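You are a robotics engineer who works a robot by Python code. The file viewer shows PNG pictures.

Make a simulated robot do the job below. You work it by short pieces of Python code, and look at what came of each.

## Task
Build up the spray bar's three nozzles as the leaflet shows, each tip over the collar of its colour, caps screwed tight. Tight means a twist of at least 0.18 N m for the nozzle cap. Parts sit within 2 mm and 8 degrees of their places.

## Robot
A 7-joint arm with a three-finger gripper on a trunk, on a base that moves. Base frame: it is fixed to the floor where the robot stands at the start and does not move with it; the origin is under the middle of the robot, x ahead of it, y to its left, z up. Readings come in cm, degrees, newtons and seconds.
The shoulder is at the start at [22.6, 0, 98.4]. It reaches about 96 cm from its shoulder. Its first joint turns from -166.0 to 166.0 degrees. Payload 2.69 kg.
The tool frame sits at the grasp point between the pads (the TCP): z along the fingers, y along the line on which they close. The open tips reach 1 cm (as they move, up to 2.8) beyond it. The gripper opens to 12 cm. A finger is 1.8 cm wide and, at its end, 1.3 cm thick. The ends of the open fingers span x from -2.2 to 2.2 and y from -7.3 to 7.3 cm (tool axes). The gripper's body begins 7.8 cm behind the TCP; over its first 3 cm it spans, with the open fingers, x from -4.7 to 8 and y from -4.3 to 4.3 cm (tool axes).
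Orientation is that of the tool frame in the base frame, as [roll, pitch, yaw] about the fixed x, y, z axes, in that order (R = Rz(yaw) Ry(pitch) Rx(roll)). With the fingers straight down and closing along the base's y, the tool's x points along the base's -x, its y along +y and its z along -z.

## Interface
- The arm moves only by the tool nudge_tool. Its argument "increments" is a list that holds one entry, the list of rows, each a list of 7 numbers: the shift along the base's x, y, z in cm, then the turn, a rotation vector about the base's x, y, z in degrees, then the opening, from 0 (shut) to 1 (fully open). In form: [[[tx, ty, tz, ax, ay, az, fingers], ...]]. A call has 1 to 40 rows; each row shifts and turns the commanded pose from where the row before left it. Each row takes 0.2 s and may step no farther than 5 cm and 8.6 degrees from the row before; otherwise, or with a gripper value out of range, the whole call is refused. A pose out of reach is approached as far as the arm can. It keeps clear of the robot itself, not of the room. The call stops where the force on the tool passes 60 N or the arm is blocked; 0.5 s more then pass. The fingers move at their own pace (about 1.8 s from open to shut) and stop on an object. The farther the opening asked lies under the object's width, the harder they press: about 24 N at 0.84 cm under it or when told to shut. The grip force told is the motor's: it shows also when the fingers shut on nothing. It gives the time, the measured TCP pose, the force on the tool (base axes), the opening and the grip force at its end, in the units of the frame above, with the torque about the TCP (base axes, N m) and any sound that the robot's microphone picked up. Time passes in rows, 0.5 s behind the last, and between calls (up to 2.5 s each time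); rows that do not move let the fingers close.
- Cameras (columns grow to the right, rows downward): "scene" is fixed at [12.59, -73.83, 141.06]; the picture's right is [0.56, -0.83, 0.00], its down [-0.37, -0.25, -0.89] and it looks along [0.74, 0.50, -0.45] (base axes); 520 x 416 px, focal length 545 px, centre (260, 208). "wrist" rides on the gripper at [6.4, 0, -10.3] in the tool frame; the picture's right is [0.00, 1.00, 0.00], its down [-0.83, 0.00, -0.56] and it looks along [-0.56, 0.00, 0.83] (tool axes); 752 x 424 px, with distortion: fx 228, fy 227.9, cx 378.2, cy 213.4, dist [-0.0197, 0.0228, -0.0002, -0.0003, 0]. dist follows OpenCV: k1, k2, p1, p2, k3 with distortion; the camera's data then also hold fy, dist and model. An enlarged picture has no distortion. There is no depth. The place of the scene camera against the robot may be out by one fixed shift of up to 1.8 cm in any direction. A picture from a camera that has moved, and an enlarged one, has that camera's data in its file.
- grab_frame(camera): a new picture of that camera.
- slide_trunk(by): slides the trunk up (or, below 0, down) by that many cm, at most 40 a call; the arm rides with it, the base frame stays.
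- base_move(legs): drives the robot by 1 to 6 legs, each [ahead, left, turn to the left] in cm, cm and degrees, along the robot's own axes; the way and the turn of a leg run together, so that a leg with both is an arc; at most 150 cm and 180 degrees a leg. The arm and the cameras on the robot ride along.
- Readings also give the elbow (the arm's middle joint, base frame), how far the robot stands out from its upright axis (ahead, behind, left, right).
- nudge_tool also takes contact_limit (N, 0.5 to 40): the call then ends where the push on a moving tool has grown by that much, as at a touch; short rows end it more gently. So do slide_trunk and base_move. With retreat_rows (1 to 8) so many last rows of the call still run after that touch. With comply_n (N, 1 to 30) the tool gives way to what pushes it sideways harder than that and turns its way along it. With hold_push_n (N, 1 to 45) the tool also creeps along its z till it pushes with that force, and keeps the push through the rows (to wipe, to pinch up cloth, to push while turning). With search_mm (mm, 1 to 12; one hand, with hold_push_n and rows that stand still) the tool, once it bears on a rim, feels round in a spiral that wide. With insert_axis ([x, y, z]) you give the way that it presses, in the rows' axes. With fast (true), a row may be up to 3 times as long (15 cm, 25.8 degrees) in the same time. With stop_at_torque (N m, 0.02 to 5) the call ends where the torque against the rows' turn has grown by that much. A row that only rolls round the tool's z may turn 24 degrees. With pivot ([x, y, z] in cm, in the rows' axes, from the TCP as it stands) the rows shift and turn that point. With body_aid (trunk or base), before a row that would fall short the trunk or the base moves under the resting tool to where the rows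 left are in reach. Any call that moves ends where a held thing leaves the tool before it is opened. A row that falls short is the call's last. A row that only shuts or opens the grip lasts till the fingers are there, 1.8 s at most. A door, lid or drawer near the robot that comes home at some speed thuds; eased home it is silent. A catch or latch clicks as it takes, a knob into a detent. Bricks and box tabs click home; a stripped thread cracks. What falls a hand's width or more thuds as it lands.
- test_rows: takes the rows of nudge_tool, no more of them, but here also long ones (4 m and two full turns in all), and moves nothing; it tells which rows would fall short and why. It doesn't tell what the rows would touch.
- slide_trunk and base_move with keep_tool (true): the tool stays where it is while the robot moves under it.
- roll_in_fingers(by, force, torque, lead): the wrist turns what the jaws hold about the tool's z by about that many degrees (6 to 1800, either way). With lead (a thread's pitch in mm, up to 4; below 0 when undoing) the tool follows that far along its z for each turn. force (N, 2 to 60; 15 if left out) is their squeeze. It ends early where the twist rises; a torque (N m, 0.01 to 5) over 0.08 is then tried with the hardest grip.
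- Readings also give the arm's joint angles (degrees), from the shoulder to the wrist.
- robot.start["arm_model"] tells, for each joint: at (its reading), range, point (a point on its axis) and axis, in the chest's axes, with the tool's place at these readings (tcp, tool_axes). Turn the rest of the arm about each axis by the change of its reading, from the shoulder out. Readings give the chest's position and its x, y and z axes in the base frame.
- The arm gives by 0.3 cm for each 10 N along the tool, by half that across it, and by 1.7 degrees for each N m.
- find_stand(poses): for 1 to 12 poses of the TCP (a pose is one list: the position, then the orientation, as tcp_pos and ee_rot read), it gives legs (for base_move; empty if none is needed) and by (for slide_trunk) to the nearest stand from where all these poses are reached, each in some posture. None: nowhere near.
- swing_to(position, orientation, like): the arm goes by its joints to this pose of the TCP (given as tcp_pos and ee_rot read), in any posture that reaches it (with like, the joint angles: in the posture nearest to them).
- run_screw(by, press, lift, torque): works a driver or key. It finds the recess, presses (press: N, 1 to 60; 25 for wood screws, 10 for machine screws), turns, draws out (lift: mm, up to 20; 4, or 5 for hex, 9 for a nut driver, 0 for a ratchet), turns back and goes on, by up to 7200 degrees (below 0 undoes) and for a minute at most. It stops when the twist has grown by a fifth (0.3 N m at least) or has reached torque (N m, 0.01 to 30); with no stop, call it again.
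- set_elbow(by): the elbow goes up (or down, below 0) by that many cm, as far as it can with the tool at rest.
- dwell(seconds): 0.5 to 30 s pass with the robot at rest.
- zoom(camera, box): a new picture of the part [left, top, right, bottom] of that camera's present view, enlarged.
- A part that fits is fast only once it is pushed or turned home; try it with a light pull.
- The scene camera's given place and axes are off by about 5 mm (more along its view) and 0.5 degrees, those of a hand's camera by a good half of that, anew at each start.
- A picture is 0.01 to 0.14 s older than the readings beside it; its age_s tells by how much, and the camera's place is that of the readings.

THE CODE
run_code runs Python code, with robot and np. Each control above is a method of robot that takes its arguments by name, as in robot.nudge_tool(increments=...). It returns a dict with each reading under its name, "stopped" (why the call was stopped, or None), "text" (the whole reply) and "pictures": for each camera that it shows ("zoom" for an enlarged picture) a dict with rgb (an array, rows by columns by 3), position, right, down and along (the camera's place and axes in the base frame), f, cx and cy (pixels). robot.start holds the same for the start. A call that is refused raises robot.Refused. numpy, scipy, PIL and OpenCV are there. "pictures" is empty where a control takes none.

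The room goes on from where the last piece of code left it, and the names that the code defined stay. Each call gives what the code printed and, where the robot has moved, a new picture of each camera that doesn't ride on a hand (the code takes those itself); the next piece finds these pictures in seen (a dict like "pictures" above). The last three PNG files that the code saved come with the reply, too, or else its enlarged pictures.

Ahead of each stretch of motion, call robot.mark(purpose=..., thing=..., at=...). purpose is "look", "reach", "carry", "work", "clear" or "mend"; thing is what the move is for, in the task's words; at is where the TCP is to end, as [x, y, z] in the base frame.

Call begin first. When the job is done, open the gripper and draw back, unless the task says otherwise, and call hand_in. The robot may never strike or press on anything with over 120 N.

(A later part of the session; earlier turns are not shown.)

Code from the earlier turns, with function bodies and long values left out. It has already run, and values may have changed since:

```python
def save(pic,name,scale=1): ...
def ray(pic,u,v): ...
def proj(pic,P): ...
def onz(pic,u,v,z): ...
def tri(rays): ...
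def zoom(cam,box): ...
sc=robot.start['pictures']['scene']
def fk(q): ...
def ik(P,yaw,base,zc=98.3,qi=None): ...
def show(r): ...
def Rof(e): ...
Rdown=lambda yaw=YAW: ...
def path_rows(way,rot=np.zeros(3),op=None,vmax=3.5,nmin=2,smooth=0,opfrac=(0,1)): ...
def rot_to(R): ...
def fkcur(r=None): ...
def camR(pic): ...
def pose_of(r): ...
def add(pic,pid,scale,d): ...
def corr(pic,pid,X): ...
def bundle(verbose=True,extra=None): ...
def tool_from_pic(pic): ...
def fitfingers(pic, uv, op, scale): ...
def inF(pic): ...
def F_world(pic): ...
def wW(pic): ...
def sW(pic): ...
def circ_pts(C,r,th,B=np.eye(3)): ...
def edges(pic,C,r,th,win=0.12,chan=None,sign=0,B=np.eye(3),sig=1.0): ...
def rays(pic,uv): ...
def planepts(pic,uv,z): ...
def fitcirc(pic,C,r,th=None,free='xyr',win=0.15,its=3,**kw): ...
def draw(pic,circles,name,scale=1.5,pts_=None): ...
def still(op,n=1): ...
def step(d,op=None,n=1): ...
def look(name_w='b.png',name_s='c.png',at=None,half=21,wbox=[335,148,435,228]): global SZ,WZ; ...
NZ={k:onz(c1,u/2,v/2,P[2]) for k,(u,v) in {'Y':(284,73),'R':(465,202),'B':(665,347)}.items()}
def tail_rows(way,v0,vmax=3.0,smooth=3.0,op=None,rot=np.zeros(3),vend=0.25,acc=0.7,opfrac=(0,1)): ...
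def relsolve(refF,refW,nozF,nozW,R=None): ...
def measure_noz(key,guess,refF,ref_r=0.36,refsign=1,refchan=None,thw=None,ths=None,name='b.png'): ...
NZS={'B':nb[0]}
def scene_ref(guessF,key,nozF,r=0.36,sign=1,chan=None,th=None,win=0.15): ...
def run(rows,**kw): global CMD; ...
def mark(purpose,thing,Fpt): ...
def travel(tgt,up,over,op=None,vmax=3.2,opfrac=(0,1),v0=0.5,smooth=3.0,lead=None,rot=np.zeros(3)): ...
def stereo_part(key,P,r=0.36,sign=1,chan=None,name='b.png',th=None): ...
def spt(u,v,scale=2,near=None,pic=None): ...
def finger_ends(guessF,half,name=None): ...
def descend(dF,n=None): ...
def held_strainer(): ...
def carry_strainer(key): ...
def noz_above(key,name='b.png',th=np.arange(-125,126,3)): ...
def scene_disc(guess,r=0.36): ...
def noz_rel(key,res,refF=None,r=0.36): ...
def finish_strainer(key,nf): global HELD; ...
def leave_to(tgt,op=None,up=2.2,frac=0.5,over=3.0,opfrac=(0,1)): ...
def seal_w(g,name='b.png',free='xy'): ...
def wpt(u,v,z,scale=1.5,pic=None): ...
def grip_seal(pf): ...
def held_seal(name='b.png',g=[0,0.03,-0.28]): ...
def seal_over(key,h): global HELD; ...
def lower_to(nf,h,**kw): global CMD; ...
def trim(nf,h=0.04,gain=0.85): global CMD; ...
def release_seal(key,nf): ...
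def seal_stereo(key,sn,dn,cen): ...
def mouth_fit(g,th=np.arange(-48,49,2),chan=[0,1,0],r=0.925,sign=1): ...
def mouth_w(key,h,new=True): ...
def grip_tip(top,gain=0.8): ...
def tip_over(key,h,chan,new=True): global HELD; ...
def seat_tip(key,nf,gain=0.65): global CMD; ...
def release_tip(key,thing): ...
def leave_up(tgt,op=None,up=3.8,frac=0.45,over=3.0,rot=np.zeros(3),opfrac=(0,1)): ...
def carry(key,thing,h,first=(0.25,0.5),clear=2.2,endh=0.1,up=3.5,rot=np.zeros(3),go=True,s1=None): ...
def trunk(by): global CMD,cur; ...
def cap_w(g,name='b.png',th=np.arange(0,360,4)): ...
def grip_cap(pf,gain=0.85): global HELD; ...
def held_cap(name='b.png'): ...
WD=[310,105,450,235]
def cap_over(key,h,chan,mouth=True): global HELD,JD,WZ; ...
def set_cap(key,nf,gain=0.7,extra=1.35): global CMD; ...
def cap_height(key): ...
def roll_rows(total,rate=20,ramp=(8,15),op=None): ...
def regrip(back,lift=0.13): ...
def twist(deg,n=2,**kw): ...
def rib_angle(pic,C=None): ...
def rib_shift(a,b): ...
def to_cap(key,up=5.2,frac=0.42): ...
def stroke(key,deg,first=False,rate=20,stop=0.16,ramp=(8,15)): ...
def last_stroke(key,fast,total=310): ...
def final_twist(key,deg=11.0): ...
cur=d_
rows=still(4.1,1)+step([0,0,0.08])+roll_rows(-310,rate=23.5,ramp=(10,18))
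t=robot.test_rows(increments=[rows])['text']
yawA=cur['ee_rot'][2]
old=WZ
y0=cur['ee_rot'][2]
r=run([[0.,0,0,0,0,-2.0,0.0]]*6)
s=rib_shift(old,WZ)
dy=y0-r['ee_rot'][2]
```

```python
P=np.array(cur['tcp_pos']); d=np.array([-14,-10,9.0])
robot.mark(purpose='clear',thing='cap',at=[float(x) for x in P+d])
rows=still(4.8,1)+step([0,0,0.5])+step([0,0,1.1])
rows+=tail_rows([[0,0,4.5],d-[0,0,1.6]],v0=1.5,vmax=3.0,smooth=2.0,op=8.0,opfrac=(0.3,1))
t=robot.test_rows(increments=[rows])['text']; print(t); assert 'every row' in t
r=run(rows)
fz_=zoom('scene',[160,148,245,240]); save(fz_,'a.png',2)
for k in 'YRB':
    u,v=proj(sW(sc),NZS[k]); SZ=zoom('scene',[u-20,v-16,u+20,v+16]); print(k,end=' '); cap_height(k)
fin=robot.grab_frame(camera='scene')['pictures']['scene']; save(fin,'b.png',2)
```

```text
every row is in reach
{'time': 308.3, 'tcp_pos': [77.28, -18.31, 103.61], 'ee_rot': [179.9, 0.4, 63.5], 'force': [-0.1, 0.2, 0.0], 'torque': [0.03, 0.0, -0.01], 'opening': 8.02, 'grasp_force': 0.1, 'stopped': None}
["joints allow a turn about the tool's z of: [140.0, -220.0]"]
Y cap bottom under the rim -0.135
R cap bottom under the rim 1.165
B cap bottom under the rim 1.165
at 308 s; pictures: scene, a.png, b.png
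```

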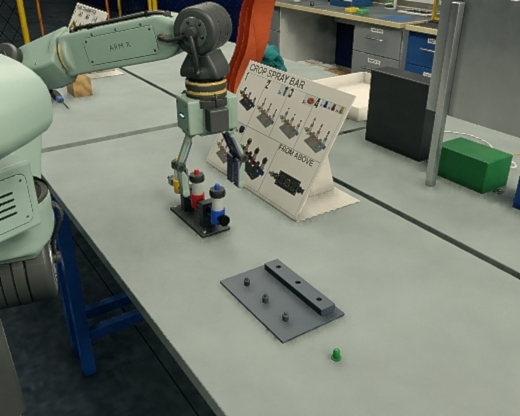

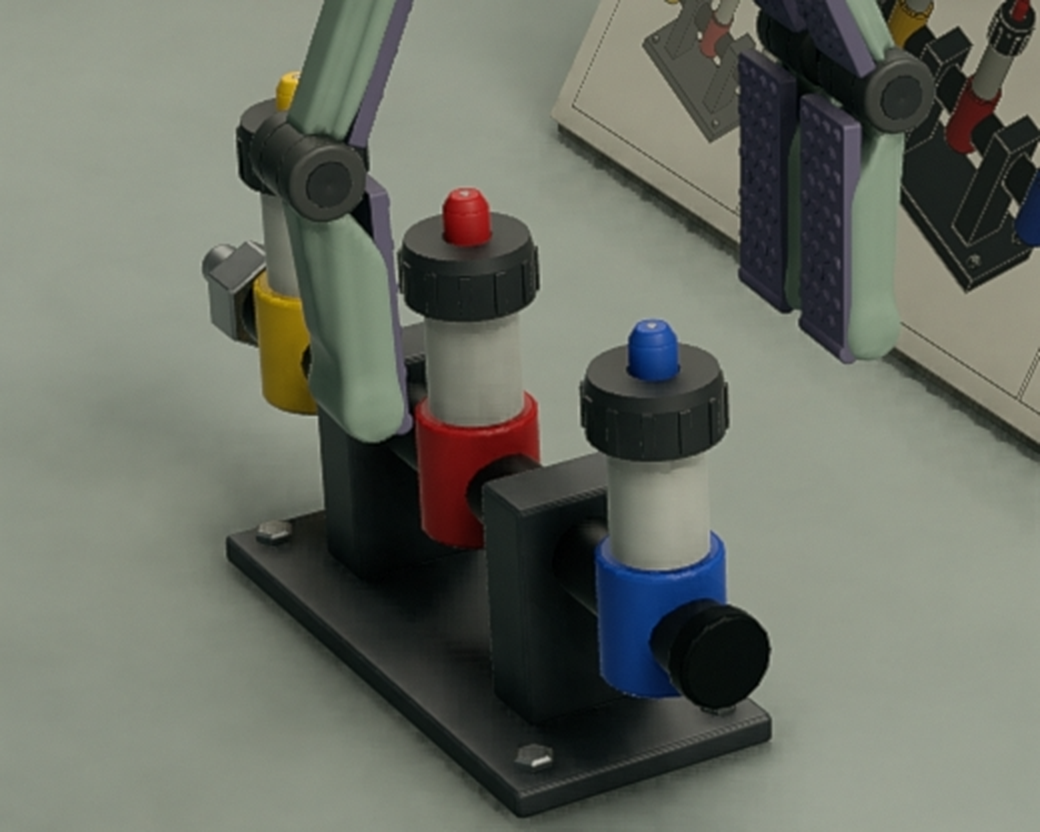

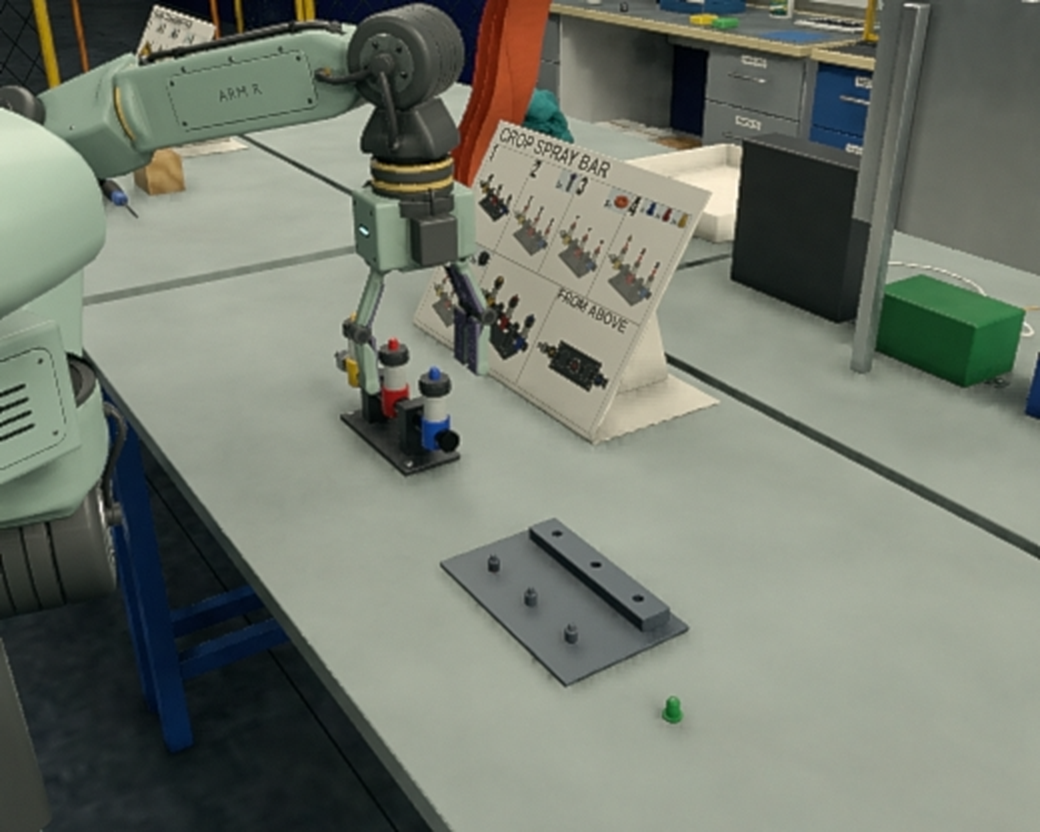

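```python
from PIL import Image
a = robot.grab_frame(camera="wrist")
b = robot.grab_frame(camera="scene")
Image.fromarray(np.asarray(a["pictures"]["wrist"]["rgb"]).astype(np.uint8)).resize((1504,848)).save("final_wrist.png")
Image.fromarray(np.asarray(b["pictures"]["scene"]["rgb"]).astype(np.uint8)).resize((1040,832)).save("final_scene.png")
print(b["text"])
```

```text
taken
at 308 s; pictures: final_wrist.png, final_scene.png
```

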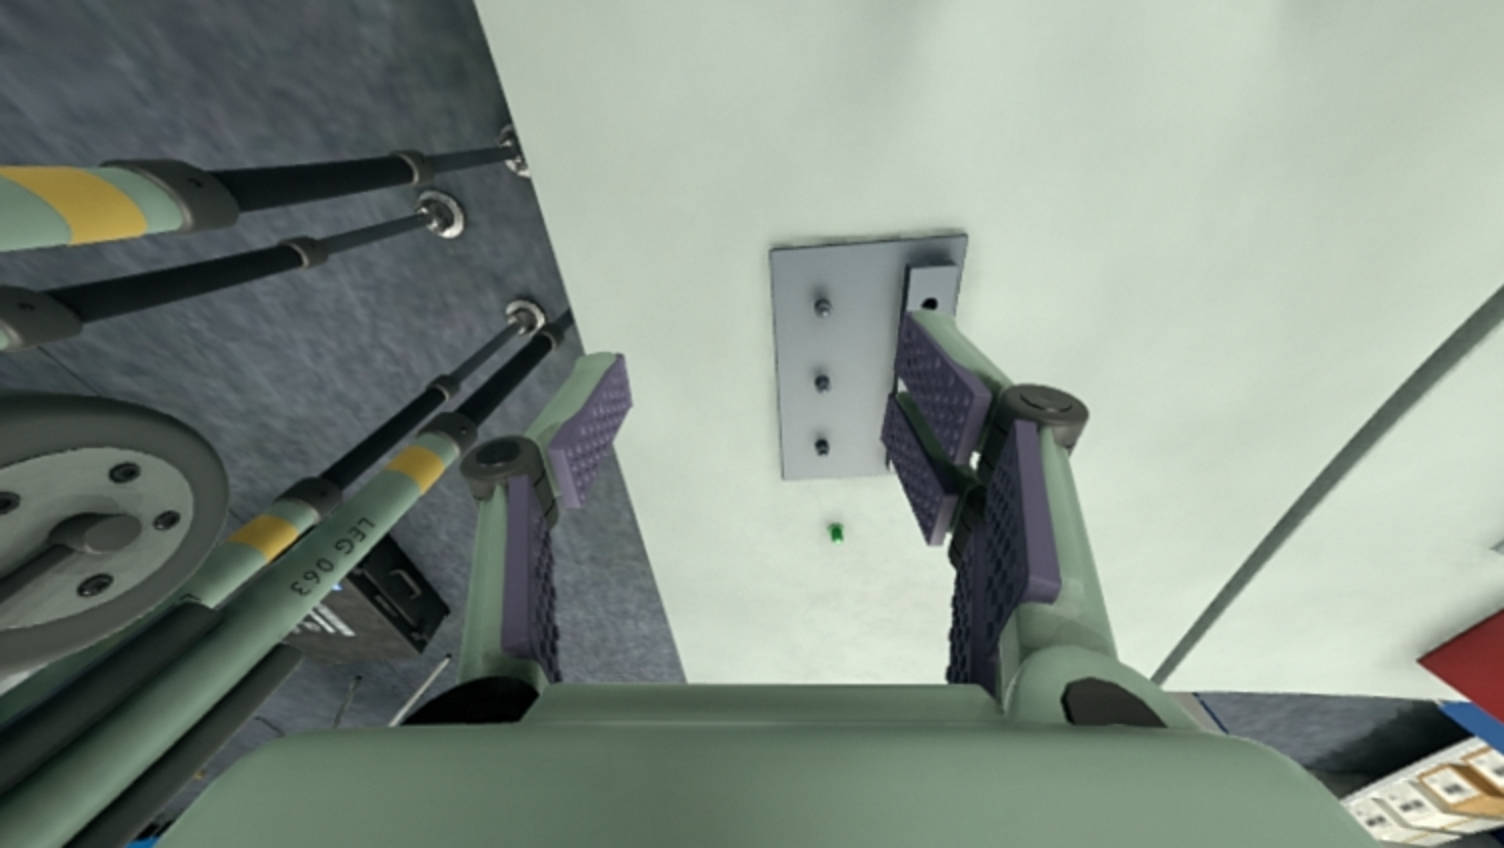

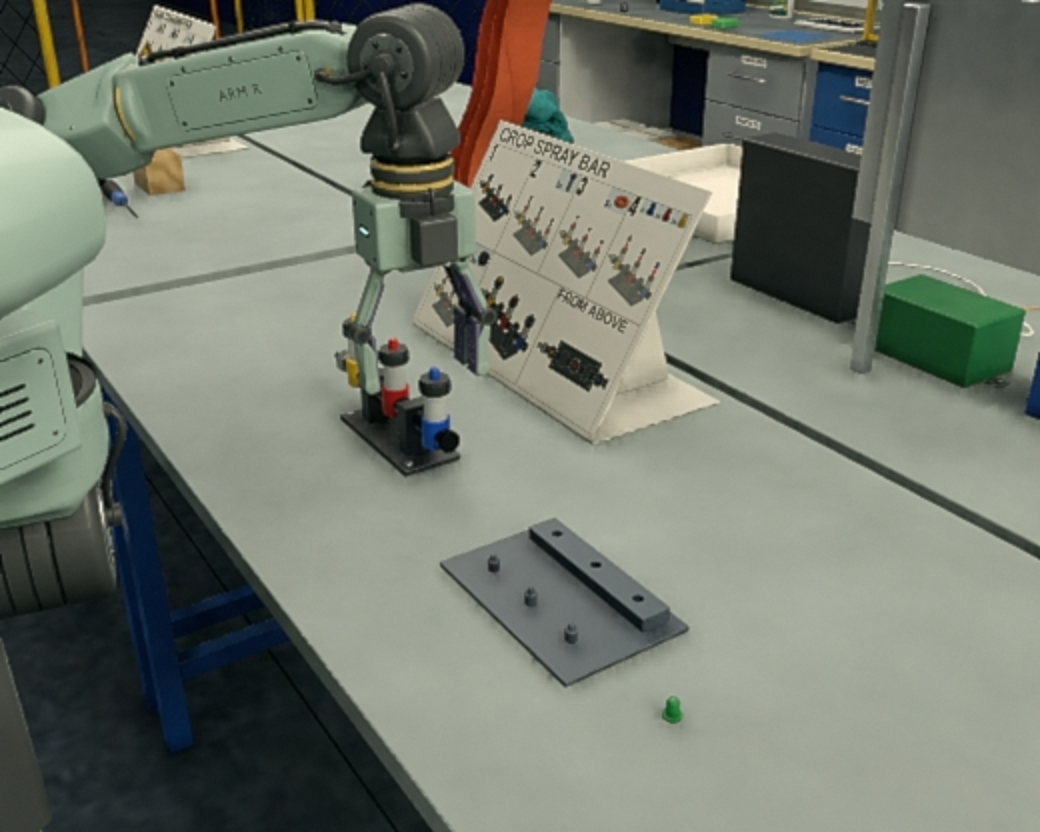

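Request:
hand_in()

```text
Handed in.
```

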